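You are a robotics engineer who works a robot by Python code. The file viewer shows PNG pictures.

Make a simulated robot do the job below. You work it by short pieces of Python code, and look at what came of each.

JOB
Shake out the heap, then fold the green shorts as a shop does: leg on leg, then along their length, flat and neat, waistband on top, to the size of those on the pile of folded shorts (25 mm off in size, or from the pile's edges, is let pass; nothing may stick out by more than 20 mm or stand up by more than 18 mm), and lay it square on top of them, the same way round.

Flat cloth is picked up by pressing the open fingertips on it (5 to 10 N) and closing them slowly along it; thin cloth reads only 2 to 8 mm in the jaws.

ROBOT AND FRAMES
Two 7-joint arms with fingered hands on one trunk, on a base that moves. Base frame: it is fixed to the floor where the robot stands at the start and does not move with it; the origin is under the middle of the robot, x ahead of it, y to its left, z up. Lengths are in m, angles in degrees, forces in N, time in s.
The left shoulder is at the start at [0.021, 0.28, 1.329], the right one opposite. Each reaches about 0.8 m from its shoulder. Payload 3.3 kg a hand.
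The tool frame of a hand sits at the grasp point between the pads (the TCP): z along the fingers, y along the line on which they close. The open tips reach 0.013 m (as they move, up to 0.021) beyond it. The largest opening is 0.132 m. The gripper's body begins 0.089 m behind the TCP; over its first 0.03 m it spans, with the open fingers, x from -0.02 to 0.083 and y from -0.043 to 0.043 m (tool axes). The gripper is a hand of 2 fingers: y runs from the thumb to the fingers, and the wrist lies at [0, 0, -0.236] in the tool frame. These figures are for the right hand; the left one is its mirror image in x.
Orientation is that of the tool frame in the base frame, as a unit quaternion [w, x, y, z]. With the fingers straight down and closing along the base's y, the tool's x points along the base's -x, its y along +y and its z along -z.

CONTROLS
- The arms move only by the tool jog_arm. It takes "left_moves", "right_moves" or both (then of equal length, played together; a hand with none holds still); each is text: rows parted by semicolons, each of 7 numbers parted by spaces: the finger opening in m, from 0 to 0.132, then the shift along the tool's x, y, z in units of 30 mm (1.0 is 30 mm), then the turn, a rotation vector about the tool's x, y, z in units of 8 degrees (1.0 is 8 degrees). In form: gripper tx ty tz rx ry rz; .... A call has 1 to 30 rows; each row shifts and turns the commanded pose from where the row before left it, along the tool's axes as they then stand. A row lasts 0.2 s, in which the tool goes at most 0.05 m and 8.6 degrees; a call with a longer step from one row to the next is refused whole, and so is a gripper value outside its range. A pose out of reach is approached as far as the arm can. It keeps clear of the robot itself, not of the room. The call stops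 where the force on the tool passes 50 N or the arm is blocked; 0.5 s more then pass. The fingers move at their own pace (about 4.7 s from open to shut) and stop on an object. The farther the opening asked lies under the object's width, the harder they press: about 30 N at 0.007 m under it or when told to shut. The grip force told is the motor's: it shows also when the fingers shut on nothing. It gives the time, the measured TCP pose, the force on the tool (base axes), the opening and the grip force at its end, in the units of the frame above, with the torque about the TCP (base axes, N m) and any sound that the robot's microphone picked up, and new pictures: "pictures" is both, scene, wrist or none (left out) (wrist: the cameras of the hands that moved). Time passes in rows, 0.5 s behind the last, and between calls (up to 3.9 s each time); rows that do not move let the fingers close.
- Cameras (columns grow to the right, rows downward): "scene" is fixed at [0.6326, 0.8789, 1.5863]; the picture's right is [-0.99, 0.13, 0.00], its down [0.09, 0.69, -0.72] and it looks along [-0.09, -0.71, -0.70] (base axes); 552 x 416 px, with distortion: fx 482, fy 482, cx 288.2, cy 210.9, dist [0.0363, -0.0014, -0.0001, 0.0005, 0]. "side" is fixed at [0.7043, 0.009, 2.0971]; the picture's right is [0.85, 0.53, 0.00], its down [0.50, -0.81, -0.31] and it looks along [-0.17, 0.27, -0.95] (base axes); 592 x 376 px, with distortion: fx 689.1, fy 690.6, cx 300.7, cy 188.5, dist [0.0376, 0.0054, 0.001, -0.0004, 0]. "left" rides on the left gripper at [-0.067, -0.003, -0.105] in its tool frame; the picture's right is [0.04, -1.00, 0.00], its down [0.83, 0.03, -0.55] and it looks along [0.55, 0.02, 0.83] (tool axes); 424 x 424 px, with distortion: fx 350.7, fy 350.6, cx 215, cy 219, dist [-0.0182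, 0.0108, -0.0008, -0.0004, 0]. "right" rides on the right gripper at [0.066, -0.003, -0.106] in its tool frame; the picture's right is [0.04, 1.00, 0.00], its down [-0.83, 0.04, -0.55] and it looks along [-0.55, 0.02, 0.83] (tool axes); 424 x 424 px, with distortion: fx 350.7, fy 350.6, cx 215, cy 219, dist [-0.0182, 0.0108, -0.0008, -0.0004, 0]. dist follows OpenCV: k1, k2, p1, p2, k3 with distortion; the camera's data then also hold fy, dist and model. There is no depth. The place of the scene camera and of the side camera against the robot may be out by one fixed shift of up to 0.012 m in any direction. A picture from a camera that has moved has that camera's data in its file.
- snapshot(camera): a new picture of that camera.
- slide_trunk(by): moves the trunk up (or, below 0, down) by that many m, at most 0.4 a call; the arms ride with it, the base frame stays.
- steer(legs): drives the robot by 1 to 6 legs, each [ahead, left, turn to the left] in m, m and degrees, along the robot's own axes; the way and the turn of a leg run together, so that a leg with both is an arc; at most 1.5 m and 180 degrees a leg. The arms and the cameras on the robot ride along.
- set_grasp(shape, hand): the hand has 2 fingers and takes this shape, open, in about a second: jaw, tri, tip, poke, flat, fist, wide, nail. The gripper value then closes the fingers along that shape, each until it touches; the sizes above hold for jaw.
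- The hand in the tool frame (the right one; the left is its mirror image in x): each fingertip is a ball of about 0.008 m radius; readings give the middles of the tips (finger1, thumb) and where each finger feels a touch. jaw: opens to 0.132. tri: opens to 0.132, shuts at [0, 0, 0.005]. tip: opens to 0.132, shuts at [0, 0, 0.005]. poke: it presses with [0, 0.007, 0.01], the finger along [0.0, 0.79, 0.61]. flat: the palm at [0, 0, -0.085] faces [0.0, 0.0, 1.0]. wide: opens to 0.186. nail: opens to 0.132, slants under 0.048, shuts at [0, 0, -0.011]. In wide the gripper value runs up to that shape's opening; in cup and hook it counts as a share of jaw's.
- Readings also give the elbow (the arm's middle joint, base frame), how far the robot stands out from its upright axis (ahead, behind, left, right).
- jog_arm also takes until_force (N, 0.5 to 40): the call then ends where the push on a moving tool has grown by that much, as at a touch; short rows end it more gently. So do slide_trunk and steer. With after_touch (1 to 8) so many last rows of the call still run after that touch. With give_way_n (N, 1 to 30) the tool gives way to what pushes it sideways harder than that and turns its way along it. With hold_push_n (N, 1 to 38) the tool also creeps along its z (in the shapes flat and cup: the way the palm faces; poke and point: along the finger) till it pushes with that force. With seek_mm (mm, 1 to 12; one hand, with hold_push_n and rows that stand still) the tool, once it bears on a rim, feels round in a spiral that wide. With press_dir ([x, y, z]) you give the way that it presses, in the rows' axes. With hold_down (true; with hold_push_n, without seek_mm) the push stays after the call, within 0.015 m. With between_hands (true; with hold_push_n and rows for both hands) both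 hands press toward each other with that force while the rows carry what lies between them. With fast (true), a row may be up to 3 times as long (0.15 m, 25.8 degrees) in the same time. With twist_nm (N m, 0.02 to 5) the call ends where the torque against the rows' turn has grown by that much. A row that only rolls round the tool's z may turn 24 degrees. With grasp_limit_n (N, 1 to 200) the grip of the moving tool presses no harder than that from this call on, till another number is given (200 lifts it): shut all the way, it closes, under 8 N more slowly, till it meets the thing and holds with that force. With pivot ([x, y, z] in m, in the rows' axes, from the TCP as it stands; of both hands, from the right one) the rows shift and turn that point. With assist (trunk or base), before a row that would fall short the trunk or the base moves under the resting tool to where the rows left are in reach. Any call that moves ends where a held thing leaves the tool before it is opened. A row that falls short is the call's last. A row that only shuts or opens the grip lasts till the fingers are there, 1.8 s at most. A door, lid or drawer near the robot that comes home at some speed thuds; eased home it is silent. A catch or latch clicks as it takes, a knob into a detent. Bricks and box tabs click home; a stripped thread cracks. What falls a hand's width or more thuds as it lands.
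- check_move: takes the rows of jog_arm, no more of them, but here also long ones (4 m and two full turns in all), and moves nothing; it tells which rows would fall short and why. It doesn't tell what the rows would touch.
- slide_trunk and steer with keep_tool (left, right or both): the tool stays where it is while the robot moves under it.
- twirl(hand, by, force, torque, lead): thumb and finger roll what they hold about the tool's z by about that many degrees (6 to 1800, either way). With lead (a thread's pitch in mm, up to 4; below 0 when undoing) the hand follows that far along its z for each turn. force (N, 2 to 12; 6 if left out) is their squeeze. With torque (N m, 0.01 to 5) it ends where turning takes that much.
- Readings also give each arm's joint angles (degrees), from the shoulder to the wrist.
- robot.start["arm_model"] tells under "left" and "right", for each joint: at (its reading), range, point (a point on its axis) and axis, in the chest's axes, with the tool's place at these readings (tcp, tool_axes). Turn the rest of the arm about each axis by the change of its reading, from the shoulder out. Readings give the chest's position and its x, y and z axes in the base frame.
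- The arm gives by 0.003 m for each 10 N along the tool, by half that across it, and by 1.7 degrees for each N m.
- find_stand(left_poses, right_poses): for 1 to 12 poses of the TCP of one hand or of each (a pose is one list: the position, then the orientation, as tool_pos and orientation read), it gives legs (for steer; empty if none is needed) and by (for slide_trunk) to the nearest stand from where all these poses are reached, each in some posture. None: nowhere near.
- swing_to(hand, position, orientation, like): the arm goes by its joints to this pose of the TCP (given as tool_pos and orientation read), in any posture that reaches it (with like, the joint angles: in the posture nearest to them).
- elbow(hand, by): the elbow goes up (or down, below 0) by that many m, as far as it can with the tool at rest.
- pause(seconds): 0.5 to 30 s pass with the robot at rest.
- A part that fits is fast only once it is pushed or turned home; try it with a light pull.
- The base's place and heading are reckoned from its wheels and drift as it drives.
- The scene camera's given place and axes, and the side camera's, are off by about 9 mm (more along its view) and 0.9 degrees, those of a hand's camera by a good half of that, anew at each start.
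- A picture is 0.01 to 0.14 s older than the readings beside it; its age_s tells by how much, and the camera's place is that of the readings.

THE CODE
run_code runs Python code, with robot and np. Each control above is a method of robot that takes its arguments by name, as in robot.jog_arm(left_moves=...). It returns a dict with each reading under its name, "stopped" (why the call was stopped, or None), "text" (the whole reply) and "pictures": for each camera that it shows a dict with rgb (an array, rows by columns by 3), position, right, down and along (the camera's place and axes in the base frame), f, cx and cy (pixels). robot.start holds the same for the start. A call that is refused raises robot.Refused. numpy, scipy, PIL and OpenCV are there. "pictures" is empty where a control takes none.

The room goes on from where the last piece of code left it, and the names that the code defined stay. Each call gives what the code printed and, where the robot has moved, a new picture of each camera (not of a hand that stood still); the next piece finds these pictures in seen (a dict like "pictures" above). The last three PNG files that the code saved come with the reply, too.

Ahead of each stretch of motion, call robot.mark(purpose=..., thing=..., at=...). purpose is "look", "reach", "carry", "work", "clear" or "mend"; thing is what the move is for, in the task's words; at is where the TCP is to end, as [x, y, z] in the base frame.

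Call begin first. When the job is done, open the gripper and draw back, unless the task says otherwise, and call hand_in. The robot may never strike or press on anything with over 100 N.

Request:
begin()

```text
The code runs in /workdir/runs/start0.
clock: 0.0
left_tool_pos: [0.2779, 0.3025, 1.0687]
left_orientation: [-0.001, -0.001, 1.0, 0.001]
left_wrist_force: [0.0, 0.0, 0.0]
left_wrist_torque: [0.0, 0.0, 0.0]
left_grip_width: 0.1318
left_gripper_force: 0.1
left_shape: jaw
left_fingertips: [[0.0, 0.0744, 0.0053], [0.0002, -0.075, 0.0046]]
left_joint angles: [121.2, 49.4, -116.7, 137.8, -74.1, 11.4, -94.6]
left_elbow: [0.206, 0.485, 1.425]
right_tool_pos: [0.3469, 0.0098, 1.1619]
right_orientation: [0.0, 0.0, 1.0, 0.0]
right_wrist_force: [0.0, 0.0, 0.0]
right_wrist_torque: [0.0, 0.0, 0.0]
right_grip_width: 0.1318
right_gripper_force: 0.2
right_shape: jaw
right_fingertips: [[0.0003, 0.0745, 0.0052], [0.0005, -0.0739, 0.0047]]
right_joint angles: [125.2, -13.1, -104.6, 78.6, -74.1, 37.6, 92.6]
right_elbow: [0.252, -0.187, 1.482]
trunk travel left (down, up): [-0.61, 0.151]
robot x, y, heading: [0.0013, 0.0028, 0.1]
stands out: [0.39, 0.3, 0.56, 0.34]
chest position: [0.0053, 0.0024, 1.3278]
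chest axes: [[1.0, 0.0, -0.0075], [0.0, 1.0, -0.0018], [0.0075, 0.0018, 1.0]]
at 0 s; pictures: scene, right, left, side
```

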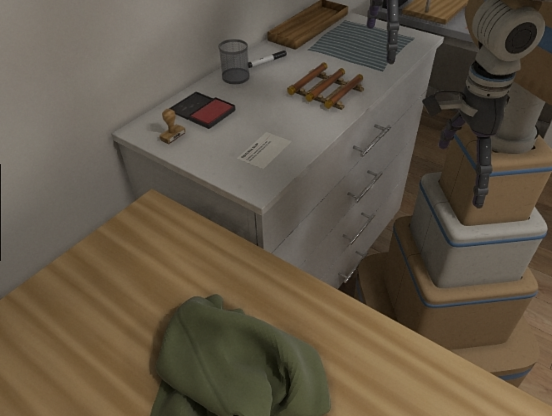

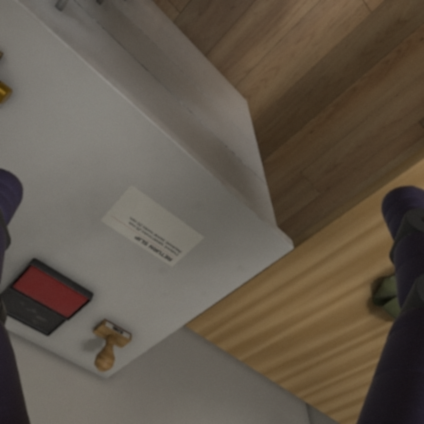

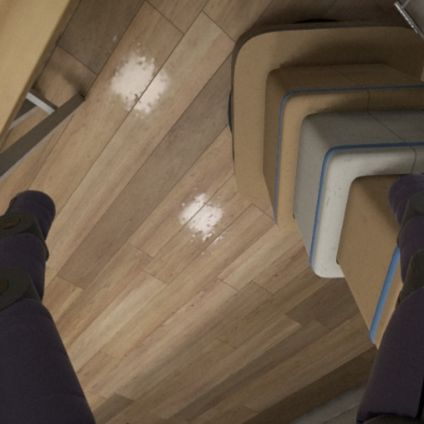

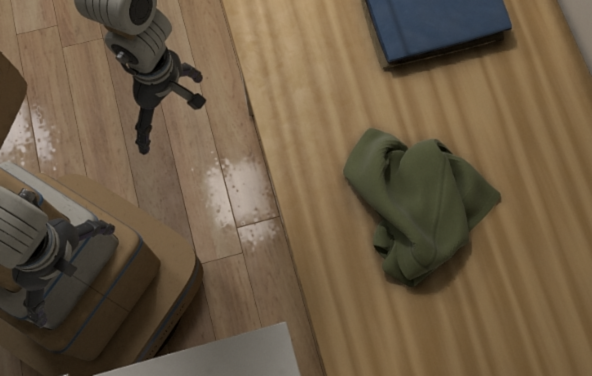

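```python
import numpy as np, cv2, json
from PIL import Image
s=robot.start
print(s.keys())
for k,p in s['pictures'].items():
    print(k,{a:(np.round(b,4).tolist() if a!='rgb' and not isinstance(b,str) else None) for a,b in p.items()})
print(s['arm_model'])
def save(name,rgb,sc=2):
    im=cv2.resize(rgb,None,fx=sc,fy=sc,interpolation=cv2.INTER_CUBIC)
    Image.fromarray(im).save(name)
save('a.png',s['pictures']['side']['rgb'],2.5)
save('b.png',s['pictures']['scene']['rgb'],2.5)
```

```text
dict_keys(['stopped', 'text', 'clock', 'left_tool_pos', 'left_orientation', 'left_wrist_force', 'left_wrist_torque', 'left_grip_width', 'left_gripper_force', 'left_shape', 'left_fingertips', 'left_joint angles', 'left_elbow', 'right_tool_pos', 'right_orientation', 'right_wrist_force', 'right_wrist_torque', 'right_grip_width', 'right_gripper_force', 'right_shape', 'right_fingertips', 'right_joint angles', 'right_elbow', 'trunk travel left (down, up)', 'robot x, y, heading', 'stands out', 'chest position', 'chest axes', 'pictures', 'arm_model'])
scene {'position': [0.6326, 0.8789, 1.5863], 'right': [-0.9914, 0.131, 0.0], 'down': [0.0911, 0.6892, -0.7188], 'along': [-0.0942, -0.7126, -0.6952], 'f': 482.0, 'cx': 288.2, 'cy': 210.9, 'fy': 482.0, 'dist': [0.0363, -0.0014, -0.0001, 0.0005, 0.0], 'model': None, 'age_s': 0.064, 'rgb': None}
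right {'position': [0.2805, 0.0074, 1.2677], 'right': [-0.0409, 0.9991, -0.0008], 'down': [0.8313, 0.0344, 0.5547], 'along': [0.5543, 0.0221, -0.832], 'f': 350.7, 'cx': 215.0, 'cy': 219.0, 'fy': 350.6, 'dist': [-0.0182, 0.0108, -0.0008, -0.0004, 0.0], 'model': None, 'age_s': 0.041, 'rgb': None}
left {'position': [0.3447, 0.2994, 1.1735], 'right': [-0.0403, -0.9992, -0.0012], 'down': [-0.8324, 0.0328, 0.5533], 'along': [-0.5527, 0.0233, -0.833], 'f': 350.7, 'cx': 215.0, 'cy': 219.0, 'fy': 350.6, 'dist': [-0.0182, 0.0108, -0.0008, -0.0004, 0.0], 'model': None, 'age_s': 0.024, 'rgb': None}
side {'position': [0.7043, 0.009, 2.0971], 'right': [0.8486, 0.529, 0.0], 'down': [0.5021, -0.8055, -0.3146], 'along': [-0.1664, 0.267, -0.9492], 'f': 689.1, 'cx': 300.7, 'cy': 188.5, 'fy': 690.6, 'dist': [0.0376, 0.0054, 0.001, -0.0004, 0.0], 'model': None, 'age_s': 0.074, 'rgb': None}
{'left': {'at': [121.19, 49.45, -116.66, 137.82, -74.07, 11.37, -94.62], 'range': [[-66.0, 170.0], [-23.0, 147.0], [-147.0, 147.0], [2.0, 144.0], [-84.0, 84.0], [-115.0, 115.0], [-172.0, 172.0]], 'point': [[0.0156, 0.2117, 0.0013], [0.0156, 0.2778, 0.0015], [0.0641, 0.3441, 0.0312], [0.2003, 0.4824, 0.0996], [0.2546, 0.296, 0.0515], [0.269, 0.2975, -0.0178], [0.2695, 0.2977, -0.0728]], 'axis': [[0.0, -1.0, -0.0018], [-0.5207, -0.0016, 0.8537], [-0.555, -0.7592, -0.3399], [0.1743, 0.2934, -0.94], [-0.9754, -0.0792, -0.2056], [-0.0817, 0.9966, 0.0039], [-0.0082, -0.0046, 1.0]], 'slides': [False, False, False, False, False, False, False], 'tcp': [0.271, 0.2986, -0.2541], 'tool_axes': [[-1.0, -0.0012, -0.0082], [-0.0012, 1.0, 0.0046], [0.0082, 0.0046, -1.0]]}, 'right': {'at': [125.19, -13.11, -104.59, 78.63, -74.11, 37.57, 92.64], 'range': [[-66.0, 170.0], [-23.0, 147.0], [-147.0, 147.0], [2.0, 144.0], [-84.0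, 84.0], [-115.0, 115.0], [-172.0, 172.0]], 'point': [[0.0156, -0.2166, 0.0006], [0.0156, -0.2827, 0.0004], [0.085, -0.2629, 0.0497], [0.2459, -0.1902, 0.1554], [0.2927, 0.0027, 0.1307], [0.3364, 0.0049, 0.0751], [0.337, 0.005, 0.0201]], 'axis': [[0.0, -1.0, -0.0018], [0.5789, 0.0015, -0.8154], [0.7941, 0.2257, 0.5643], [-0.6068, 0.244, 0.7564], [0.7851, 0.0354, 0.6184], [-0.0468, 0.9989, 0.0023], [0.0109, 0.0028, -0.9999]], 'slides': [False, False, False, False, False, False, False], 'tcp': [0.339, 0.0055, -0.1612], 'tool_axes': [[-0.9999, -0.0007, -0.0109], [-0.0007, 1.0, 0.0028], [0.0109, 0.0028, -0.9999]]}}
at 0 s; pictures: a.png, b.png
```

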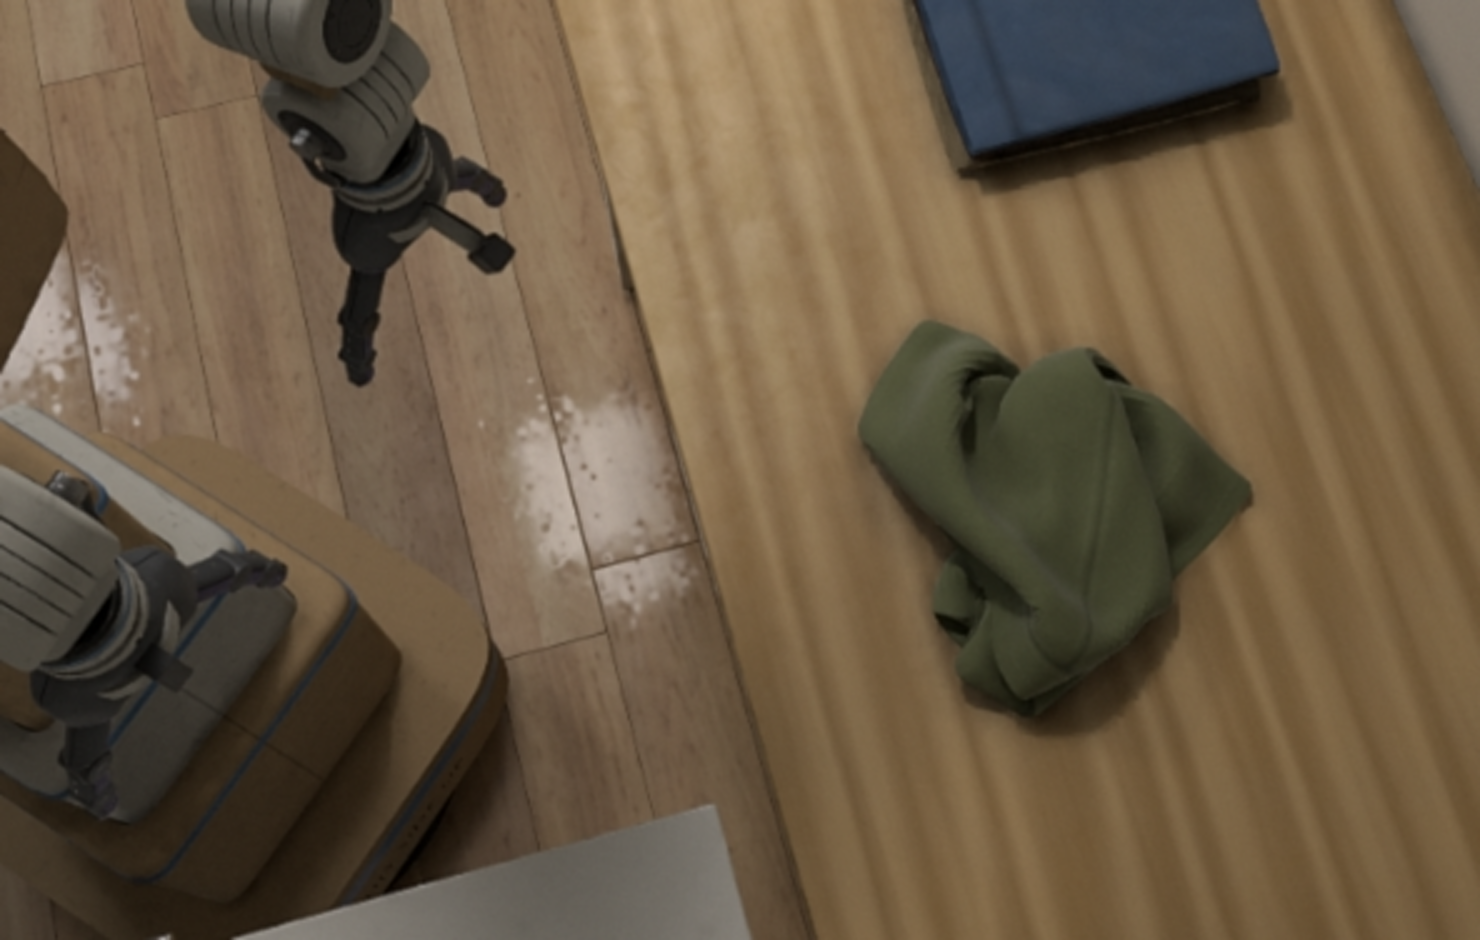

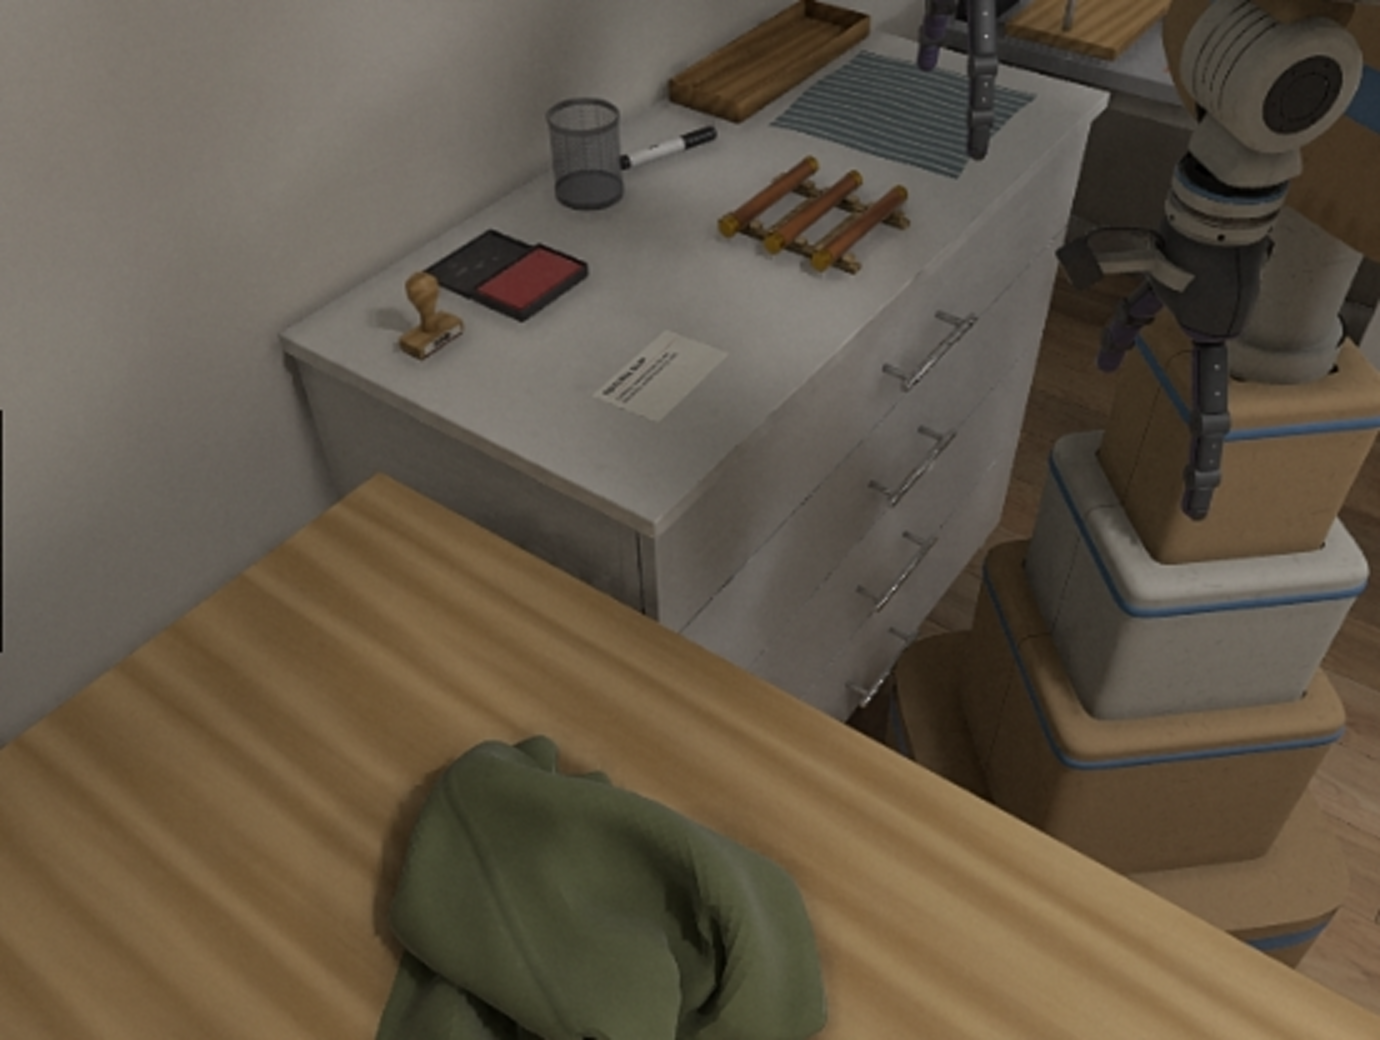

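```python
from scipy.spatial.transform import Rotation as Rot
def Kd(p):
    return np.array([[p['f'],0,p['cx']],[0,p.get('fy',p['f']),p['cy']],[0,0,1.]]), np.array(p.get('dist',[0]*5),float)
def Rc(p): return np.array([p['right'],p['down'],p['along']],float)
def ray(p,u,v):
    K,d=Kd(p); x=cv2.undistortPoints(np.array([[[u,v]]],float),K,d)[0,0]
    r=Rc(p).T@np.array([x[0],x[1],1.]); return np.array(p['position'],float), r/np.linalg.norm(r)
def hit(p,u,v,z):
    o,r=ray(p,u,v); return o+r*(z-o[2])/r[2]
def proj(p,X):
    X=np.atleast_2d(np.array(X,float)); K,d=Kd(p)
    c=(X-np.array(p['position']))@Rc(p).T
    x=c[:,0]/c[:,2]; y=c[:,1]/c[:,2]; r2=x*x+y*y
    k=1+d[0]*r2+d[1]*r2**2+d[4]*r2**3
    xd=x*k+2*d[2]*x*y+d[3]*(r2+2*x*x); yd=y*k+d[2]*(r2+2*y*y)+2*d[3]*x*y
    o=np.stack([K[0,0]*xd+K[0,2],K[1,1]*yd+K[1,2]],1)
    o[(c[:,2]<=0.01)|(r2>3)]=-1e4
    return o
def tri(*obs):
    A=np.zeros((3,3));b=np.zeros(3);rs=[]
    for p,u,v in obs:
        o,r=ray(p,u,v);M=np.eye(3)-np.outer(r,r);A+=M;b+=M@o;rs.append((o,M))
    X=np.linalg.solve(A,b); return X,[round(float(np.linalg.norm(M@(X-o))),4) for o,M in rs]
P0=s['pictures']; sc,sd=P0['scene'],P0['side']
print('dresser corner',tri((sc,657/2.5,523/2.5),(sd,713/2.5,805/2.5),(P0['right'],293,245)))
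print('heap corner',tri((sc,540/2.5,737/2.5),(sd,1030/2.5,714/2.5)))
for z in [0.70,0.72,0.74,0.76,0.78,0.8]:
    a=hit(sd,555/2.5,0,z);b=hit(sd,815/2.5,939/2.5,z)
    c=hit(sc,381/2.5,474/2.5,z);d=hit(sc,1379/2.5,1010/2.5,z)
    e=hit(P0['right'],186,326,z); f=hit(P0['right'],423,159,z)
    t=(a-b)/np.linalg.norm(a-b);n=np.array([t[1],-t[0],0])
    print(z,a.round(3),b.round(3),np.degrees(np.arctan2(n[1],n[0])).round(1),[round(float((q-b)@n),3) for q in (c,d,e,f)],c.round(3),e.round(3))
```

```text
dresser corner (array([0.59146535, 0.13124937, 0.86622449]), [0.0034, 0.0049, 0.003])
heap corner (array([0.72689056, 0.31297068, 0.82822581]), [0.0296, 0.0296])
0.7 [0.058 0.698 0.7  ] [0.705 0.102 0.7  ] 47.3 [-0.08, -0.087, 0.083, 0.079] [ 0.874 -0.163  0.7  ] [ 0.977 -0.036  0.7  ]
0.72 [0.067 0.688 0.72 ] [0.705 0.101 0.72 ] 47.3 [-0.066, -0.072, 0.069, 0.065] [ 0.868 -0.139  0.72 ] [ 0.952 -0.034  0.72 ]
0.74 [0.076 0.679 0.74 ] [0.705 0.099 0.74 ] 47.3 [-0.051, -0.058, 0.054, 0.05] [ 0.863 -0.116  0.74 ] [ 0.928 -0.033  0.74 ]
0.76 [0.085 0.669 0.76 ] [0.705 0.098 0.76 ] 47.3 [-0.036, -0.043, 0.039, 0.036] [ 0.857 -0.092  0.76 ] [ 0.903 -0.031  0.76 ]
0.78 [0.095 0.659 0.78 ] [0.705 0.097 0.78 ] 47.3 [-0.022, -0.028, 0.025, 0.021] [ 0.852 -0.069  0.78 ] [ 0.878 -0.03   0.78 ]
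0.8 [0.104 0.649 0.8  ] [0.705 0.095 0.8  ] 47.3 [-0.007, -0.013, 0.01, 0.007] [ 0.846 -0.045  0.8  ] [ 0.854 -0.028  0.8  ]
at 0 s; pictures: none, as the robot has not moved
```

```python
TH=np.radians(47.3); EU=np.array([np.cos(TH),np.sin(TH),0]); EV=np.array([-np.sin(TH),np.cos(TH),0]); EZ=np.array([0,0,1.])
def W(u,v,z): return u*EU+v*EV+z*EZ
def T(X): X=np.array(X,float); return np.array([X@EU,X@EV,X[2]])
def ortho(p,z,u0=0.4,u1=1.4,v0=-0.8,v1=0.8,ppm=900,grid=0.1,gain=1.0,name=None,marks=None):
    # picture: up = +u (away from robot), left = +v
    H=int((u1-u0)*ppm);Wd=int((v1-v0)*ppm)
    uu,vv=np.meshgrid(u1-(np.arange(H)+.5)/ppm,v1-(np.arange(Wd)+.5)/ppm,indexing='ij')
    X=uu[...,None]*EU+vv[...,None]*EV+z*EZ
    q=proj(p,X.reshape(-1,3)).reshape(H,Wd,2).astype(np.float32)
    im=cv2.remap(p['rgb'],q[...,0],q[...,1],cv2.INTER_CUBIC)
    im=np.clip(im.astype(float)*gain,0,255).astype(np.uint8)
    if grid:
        ov=im.copy()
        for u in np.arange(np.ceil(u0/grid)*grid,u1,grid):
            y=int((u1-u)*ppm);cv2.line(ov,(0,y),(Wd,y),(255,255,255),1);cv2.putText(im,'%.2f'%u,(2,y-2),0,0.45,(255,255,0),1);cv2.putText(ov,'%.2f'%u,(2,y-2),0,0.45,(255,255,0),1)
        for v in np.arange(np.ceil(v0/grid)*grid,v1,grid):
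            x=int((v1-v)*ppm);cv2.line(ov,(x,0),(x,H),(255,255,255),1);cv2.putText(im,'%.2f'%v,(x+2,12),0,0.45,(255,255,0),1);cv2.putText(ov,'%.2f'%v,(x+2,12),0,0.45,(255,255,0),1)
        im=cv2.addWeighted(ov,0.25,im,0.75,0)
    for m in (marks or []):
        cv2.circle(im,(int((v1-m[1])*ppm),int((u1-m[0])*ppm)),4,(255,0,0),1)
    if name: Image.fromarray(im).save(name)
    return im
ortho(sd,0.81,u0=0.0,u1=1.4,name='a.png',gain=1.3)
ortho(sc,0.81,u0=0.0,u1=1.4,name='b.png',gain=1.3)
print(T(sc['position']),T(sd['position']),T([0.5915,0.131,0.866]))
```

```text
[1.07492024 0.13112756 1.5863    ] [ 0.48424209 -0.51149691  2.0971    ] [ 0.49740526 -0.34586307  0.866     ]
at 0 s; pictures: a.png, b.png
```

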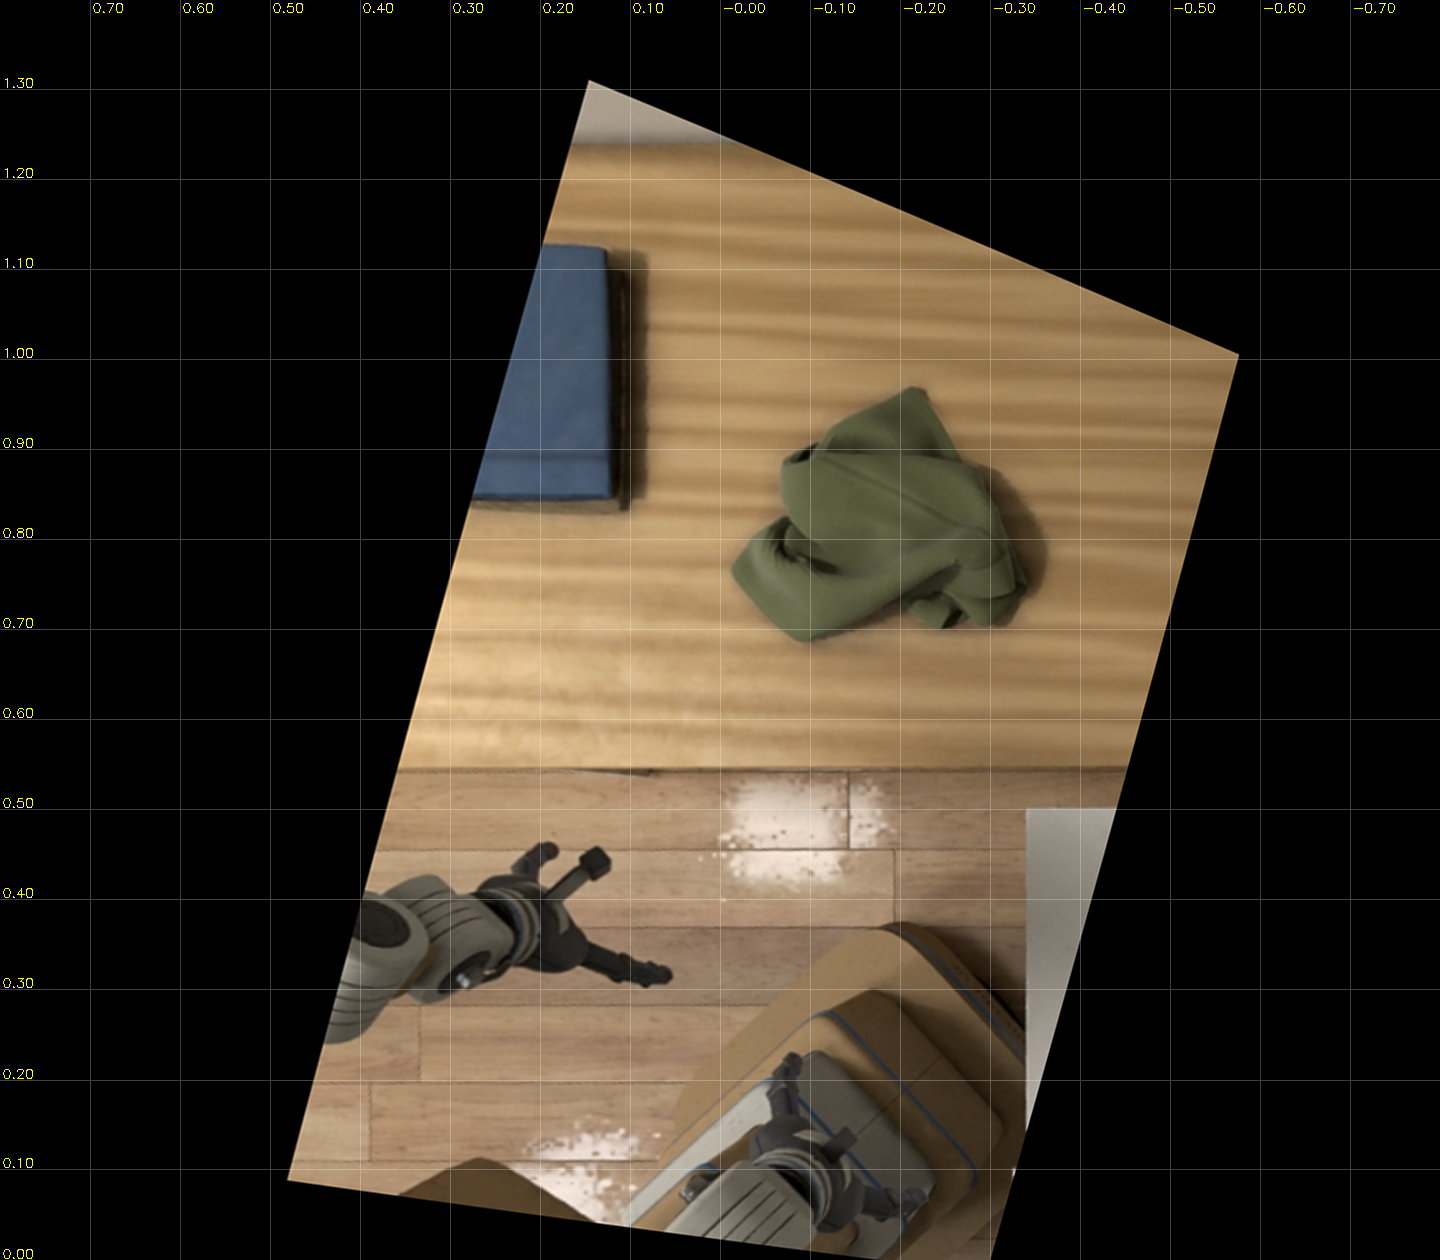

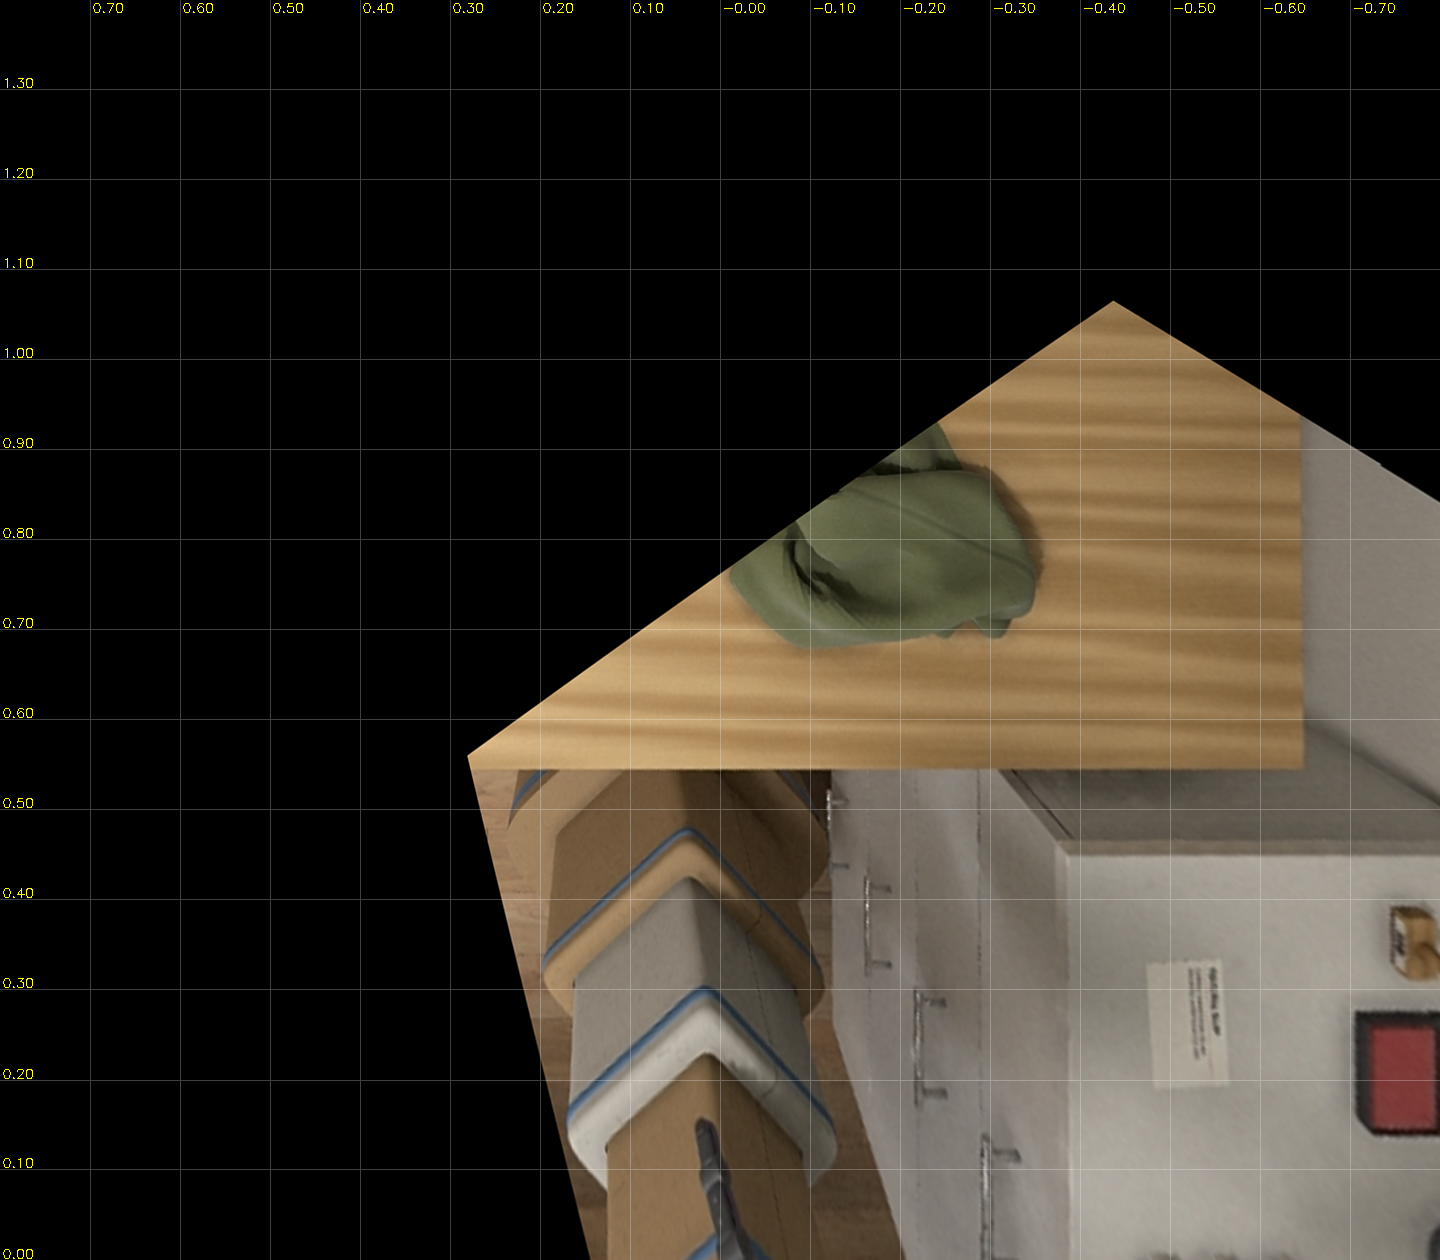

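```python
def crop(rgb,x0,y0,x1,y1,sc=4,name='a.png',gain=1.0,step=20):
    im=cv2.resize(rgb[y0:y1,x0:x1],None,fx=sc,fy=sc,interpolation=cv2.INTER_CUBIC)
    im=np.clip(im.astype(float)*gain,0,255).astype(np.uint8)
    if step:
        for x in range((x0//step+1)*step,x1,step):
            X=int((x-x0+.5)*sc);cv2.line(im,(X,0),(X,8),(255,255,0),1);cv2.putText(im,str(x),(X-12,20),0,0.4,(255,255,0),1)
        for y in range((y0//step+1)*step,y1,step):
            Y=int((y-y0+.5)*sc);cv2.line(im,(0,Y),(8,Y),(255,255,0),1);cv2.putText(im,str(y),(10,Y+4),0,0.4,(255,255,0),1)
    Image.fromarray(im).save(name);return im
crop(sd['rgb'],0,130,240,376,4,'a.png',1.6)
crop(sc['rgb'],320,100,552,416,3,'b.png',1.6)
crop(P0['left']['rgb'],0,0,424,424,2.4,'c.png',1.5)
```

```text
at 0 s; pictures: a.png, b.png, c.png
```

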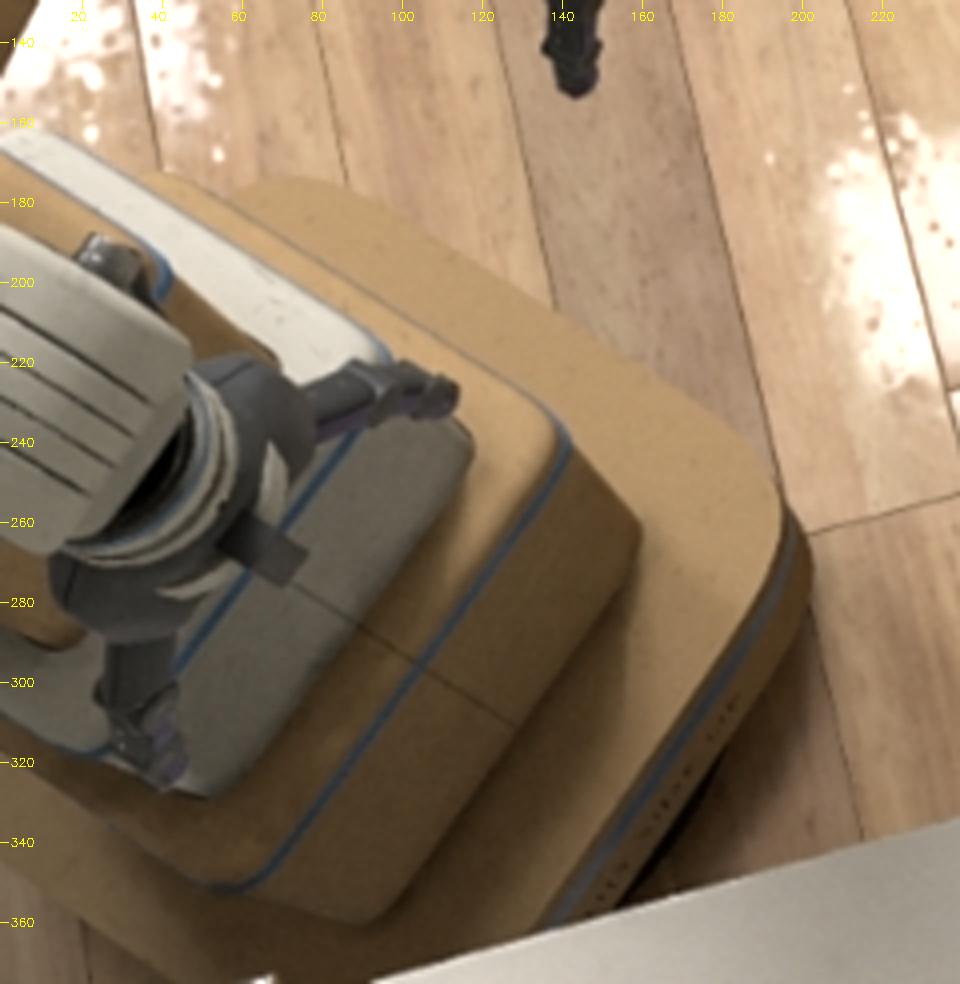

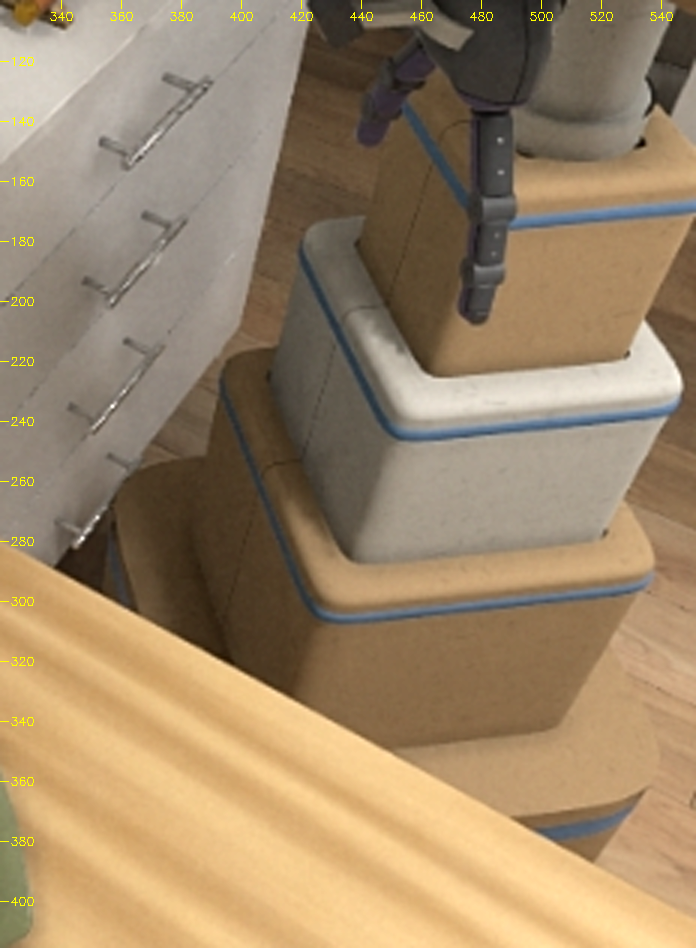

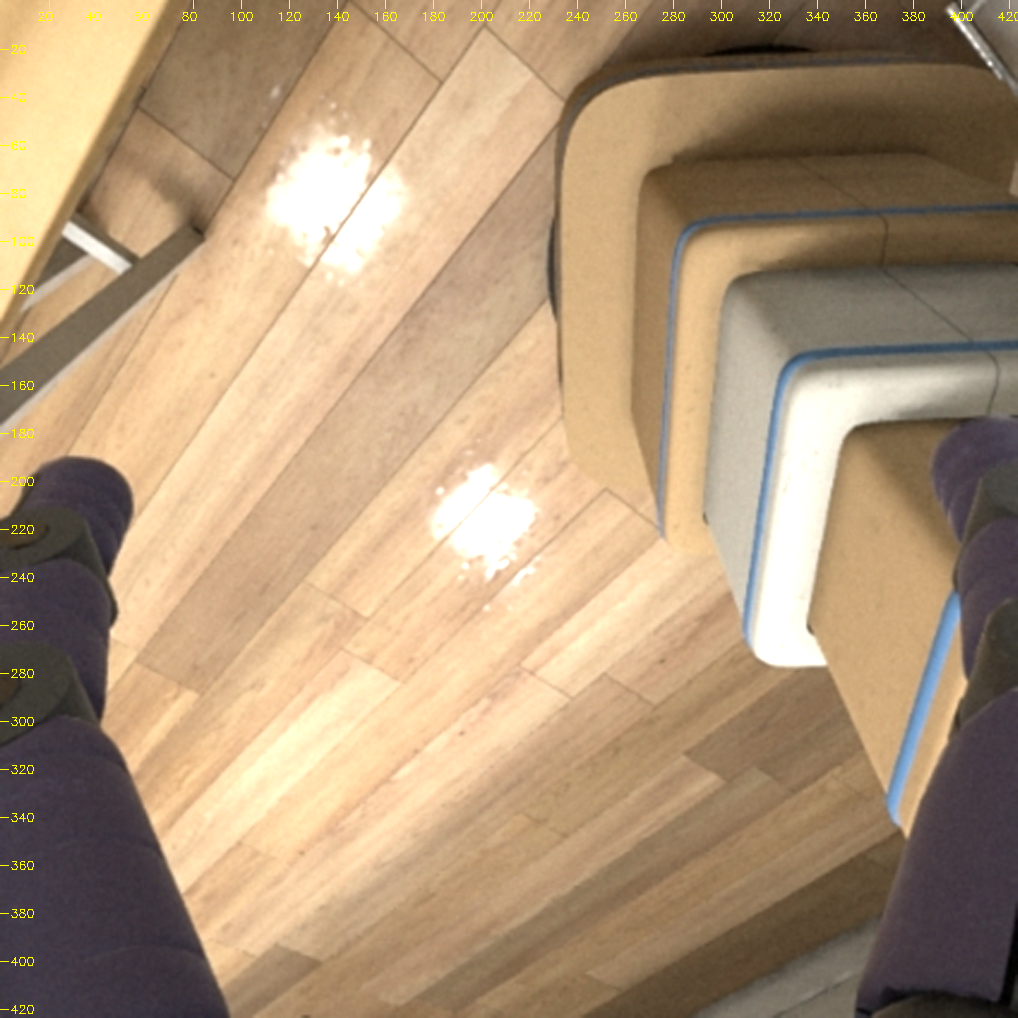

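```python
L0=P0['left']
print('low box stripe FL',tri((sc,426,305),(sd,141,238),(L0,285,95)))
print('white stripe FL',tri((sc,451,244),(sd,96,219),(L0,329,151)))
print('top box stripe FL',tri((sd,41,197),(L0,402,242)))
print('low box stripe RL',tri((sc,536,292),(L0,275,223)))
print('low box stripe FR',tri((sc,394,226),(sd,59,352)))
print('low box bottom FL',tri((sd,160,262),(L0,269,71)))
print('base top FL',tri((sd,195,262),(L0,243,42)))
print('base RL',tri((sc,539,356),(L0,238,190)))
for z in (0.2,0.25,0.3):
    print(z,[hit(L0,u,v,z).round(3) for u,v in [(300,27),(234,120),(243,42),(238,190)]],[hit(sd,u,v,z).round(3) for u,v in [(160,330),(195,262),(75,174)]])
print('leg foot',T(hit(L0,82,96,0)), T(hit(L0,0,165,0.4)), T(hit(L0,0,165,0.3)))
print('handles',T(tri((sc,362,155),(L0,397,4))[0]))
for pts in [(362,155),(390,126)]:
    o,r=ray(sc,*pts);o=T(o);r=T(r)
    for v in (-0.31,-0.32): print(v,(o+r*(v-o[1])/r[1]).round(3))
```

```text
low box stripe FL (array([0.1589501 , 0.16145781, 0.47281901]), [0.0052, 0.0067, 0.0105])
white stripe FL (array([0.12263664, 0.12520346, 0.67463541]), [0.0067, 0.0058, 0.0117])
top box stripe FL (array([0.07665663, 0.08567313, 0.839208  ]), [0.0035, 0.0035])
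low box stripe RL (array([-0.12472987,  0.18057189,  0.50999554]), [0.0105, 0.0105])
low box stripe FR (array([ 0.15095196, -0.16090966,  0.45913165]), [0.0027, 0.0027])
low box bottom FL (array([0.14083005, 0.15752404, 0.14472411]), [0.005, 0.005])
base top FL (array([0.20421095, 0.22162113, 0.05352191]), [0.0064, 0.0064])
base RL (array([-0.15964592,  0.25740657,  0.30141771]), [0.0191, 0.0191])
0.2 [array([0.255, 0.096, 0.2  ]), array([0.03, 0.26, 0.2 ]), array([0.227, 0.235, 0.2  ]), array([-0.194,  0.25 ,  0.2  ])] [array([ 0.261, -0.   ,  0.2  ]), array([0.235, 0.203, 0.2  ]), array([-0.209,  0.233,  0.2  ])]
0.25 [array([0.26 , 0.106, 0.25 ]), array([0.046, 0.262, 0.25 ]), array([0.233, 0.238, 0.25 ]), array([-0.167,  0.252,  0.25 ])] [array([ 0.273, -0.   ,  0.25 ]), array([0.248, 0.198, 0.25 ]), array([-0.185,  0.227,  0.25 ])]
0.3 [array([0.264, 0.117, 0.3  ]), array([0.062, 0.264, 0.3  ]), array([0.239, 0.242, 0.3  ]), array([-0.139,  0.255,  0.3  ])] [array([0.285, 0.   , 0.3  ]), array([0.26 , 0.193, 0.3  ]), array([-0.161,  0.221,  0.3  ])]
leg foot [0.59328768 0.45863675 0.        ] [0.61803045 0.55923494 0.4       ] [0.63926321 0.63803507 0.3       ]
handles [ 0.42065542 -0.12140059  1.05142268]
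-0.31 [ 0.1   -0.31   0.782]
-0.32 [ 0.078 -0.32   0.763]
-0.31 [-0.068 -0.31   0.782]
-0.32 [-0.093 -0.32   0.764]
at 0 s; pictures: none, as the robot has not moved
```

```python
S=dict(robot.start)
def upd(r,show=True):
    global S
    S.update({k:v for k,v in r.items() if k!='pictures'})
    if show:
        print('stopped:',r.get('stopped'),'t',r.get('clock'))
        for h in ('left','right'):
            if h+'_tool_pos' in r:
                print(h,'uvz',T(r[h+'_tool_pos']).round(4),'F',T(r[h+'_wrist_force']).round(1),'w',r[h+'_grip_width'],'gf',r[h+'_gripper_force'],'q',r[h+'_joint angles'])
    return r
robot.mark(purpose='reach',thing='the heap of green shorts',at=W(0.70,0.02,1.16).round(3).tolist())
r=upd(robot.steer(legs=[[0,0,47.2],[0.345,0.012,0]]))
print(r['text'])
```

```text
stopped: None t 5.7
left uvz [0.6182 0.3138 1.0684] F [0.  0.  0.1] w 0.1318 gf 0.1 q [121.1, 49.5, -116.7, 137.7, -74.1, 11.4, -94.8]
right uvz [0.688  0.0213 1.1617] F [-0.1  0.  -0.4] w 0.1318 gf 0.0 q [125.2, -13.2, -104.7, 78.4, -74.2, 37.7, 92.5]
clock: 5.7
left_tool_pos: [0.1886, 0.6671, 1.0684]
left_orientation: [-0.002, -0.404, 0.915, -0.001]
left_wrist_force: [0.0, 0.0, 0.1]
left_wrist_torque: [0.01, 0.0, 0.0]
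left_grip_width: 0.1318
left_gripper_force: 0.1
left_shape: jaw
left_fingertips: [[0.0, 0.0744, 0.0053], [0.0002, -0.075, 0.0046]]
left_joint angles: [121.1, 49.5, -116.7, 137.7, -74.1, 11.4, -94.8]
left_elbow: [0.005, 0.737, 1.425]
right_tool_pos: [0.4509, 0.5201, 1.1617]
right_orientation: [0.0, -0.403, 0.915, -0.001]
right_wrist_force: [-0.1, -0.1, -0.4]
right_wrist_torque: [0.02, -0.02, 0.0]
right_grip_width: 0.1318
right_gripper_force: 0.0
right_shape: jaw
right_fingertips: [[0.0003, 0.0745, 0.0052], [0.0005, -0.0739, 0.0047]]
right_joint angles: [125.2, -13.2, -104.7, 78.4, -74.2, 37.7, 92.5]
right_elbow: [0.532, 0.317, 1.482]
trunk travel left (down, up): [-0.61, 0.151]
robot x, y, heading: [0.2227, 0.2585, 47.6]
stands out: [0.39, 0.3, 0.56, 0.34]
chest position: [0.2254, 0.2634, 1.3278]
chest axes: [[0.6758, 0.737, -0.0078], [-0.7371, 0.6758, -0.0019], [0.0039, 0.0071, 1.0]]
at 6 s; pictures: scene, right, left, side
```

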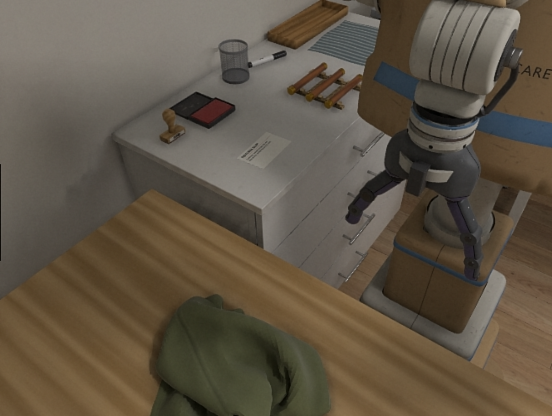

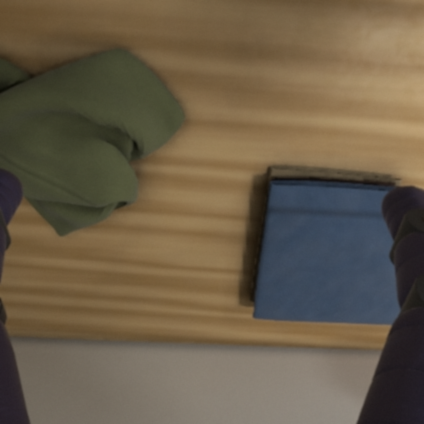

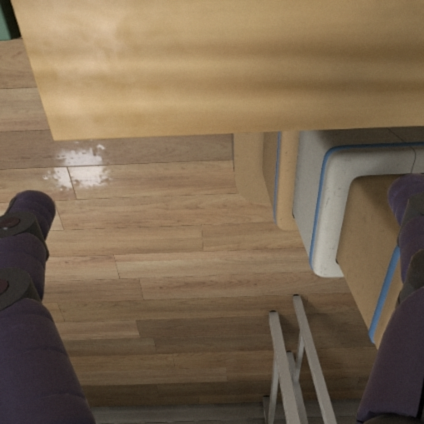

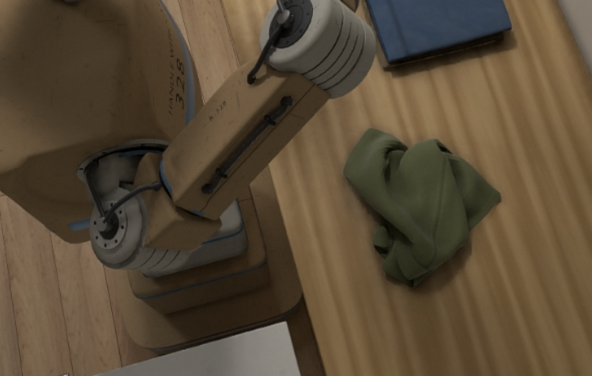

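```python
P1=dict(seen)
ortho(P1['right'],0.81,u0=0.5,u1=1.3,v0=-0.5,v1=0.6,ppm=1200,name='a.png',gain=1.3)
crop(P1['right']['rgb'],220,140,424,350,5,'b.png',1.6)
crop(P1['side']['rgb'],325,105,520,300,6,'c.png',1.9)
print(T(S['chest position']))
print([T(hit(P1['left'],u,v,0.81)).round(3) for u,v in [(53,139),(420,126),(10,0)]])
```

```text
[0.34643369 0.01297751 1.3278    ]
[array([0.553, 0.491, 0.81 ]), array([0.553, 0.097, 0.81 ]), array([0.681, 0.491, 0.81 ])]
at 6 s; pictures: a.png, b.png, c.png
```

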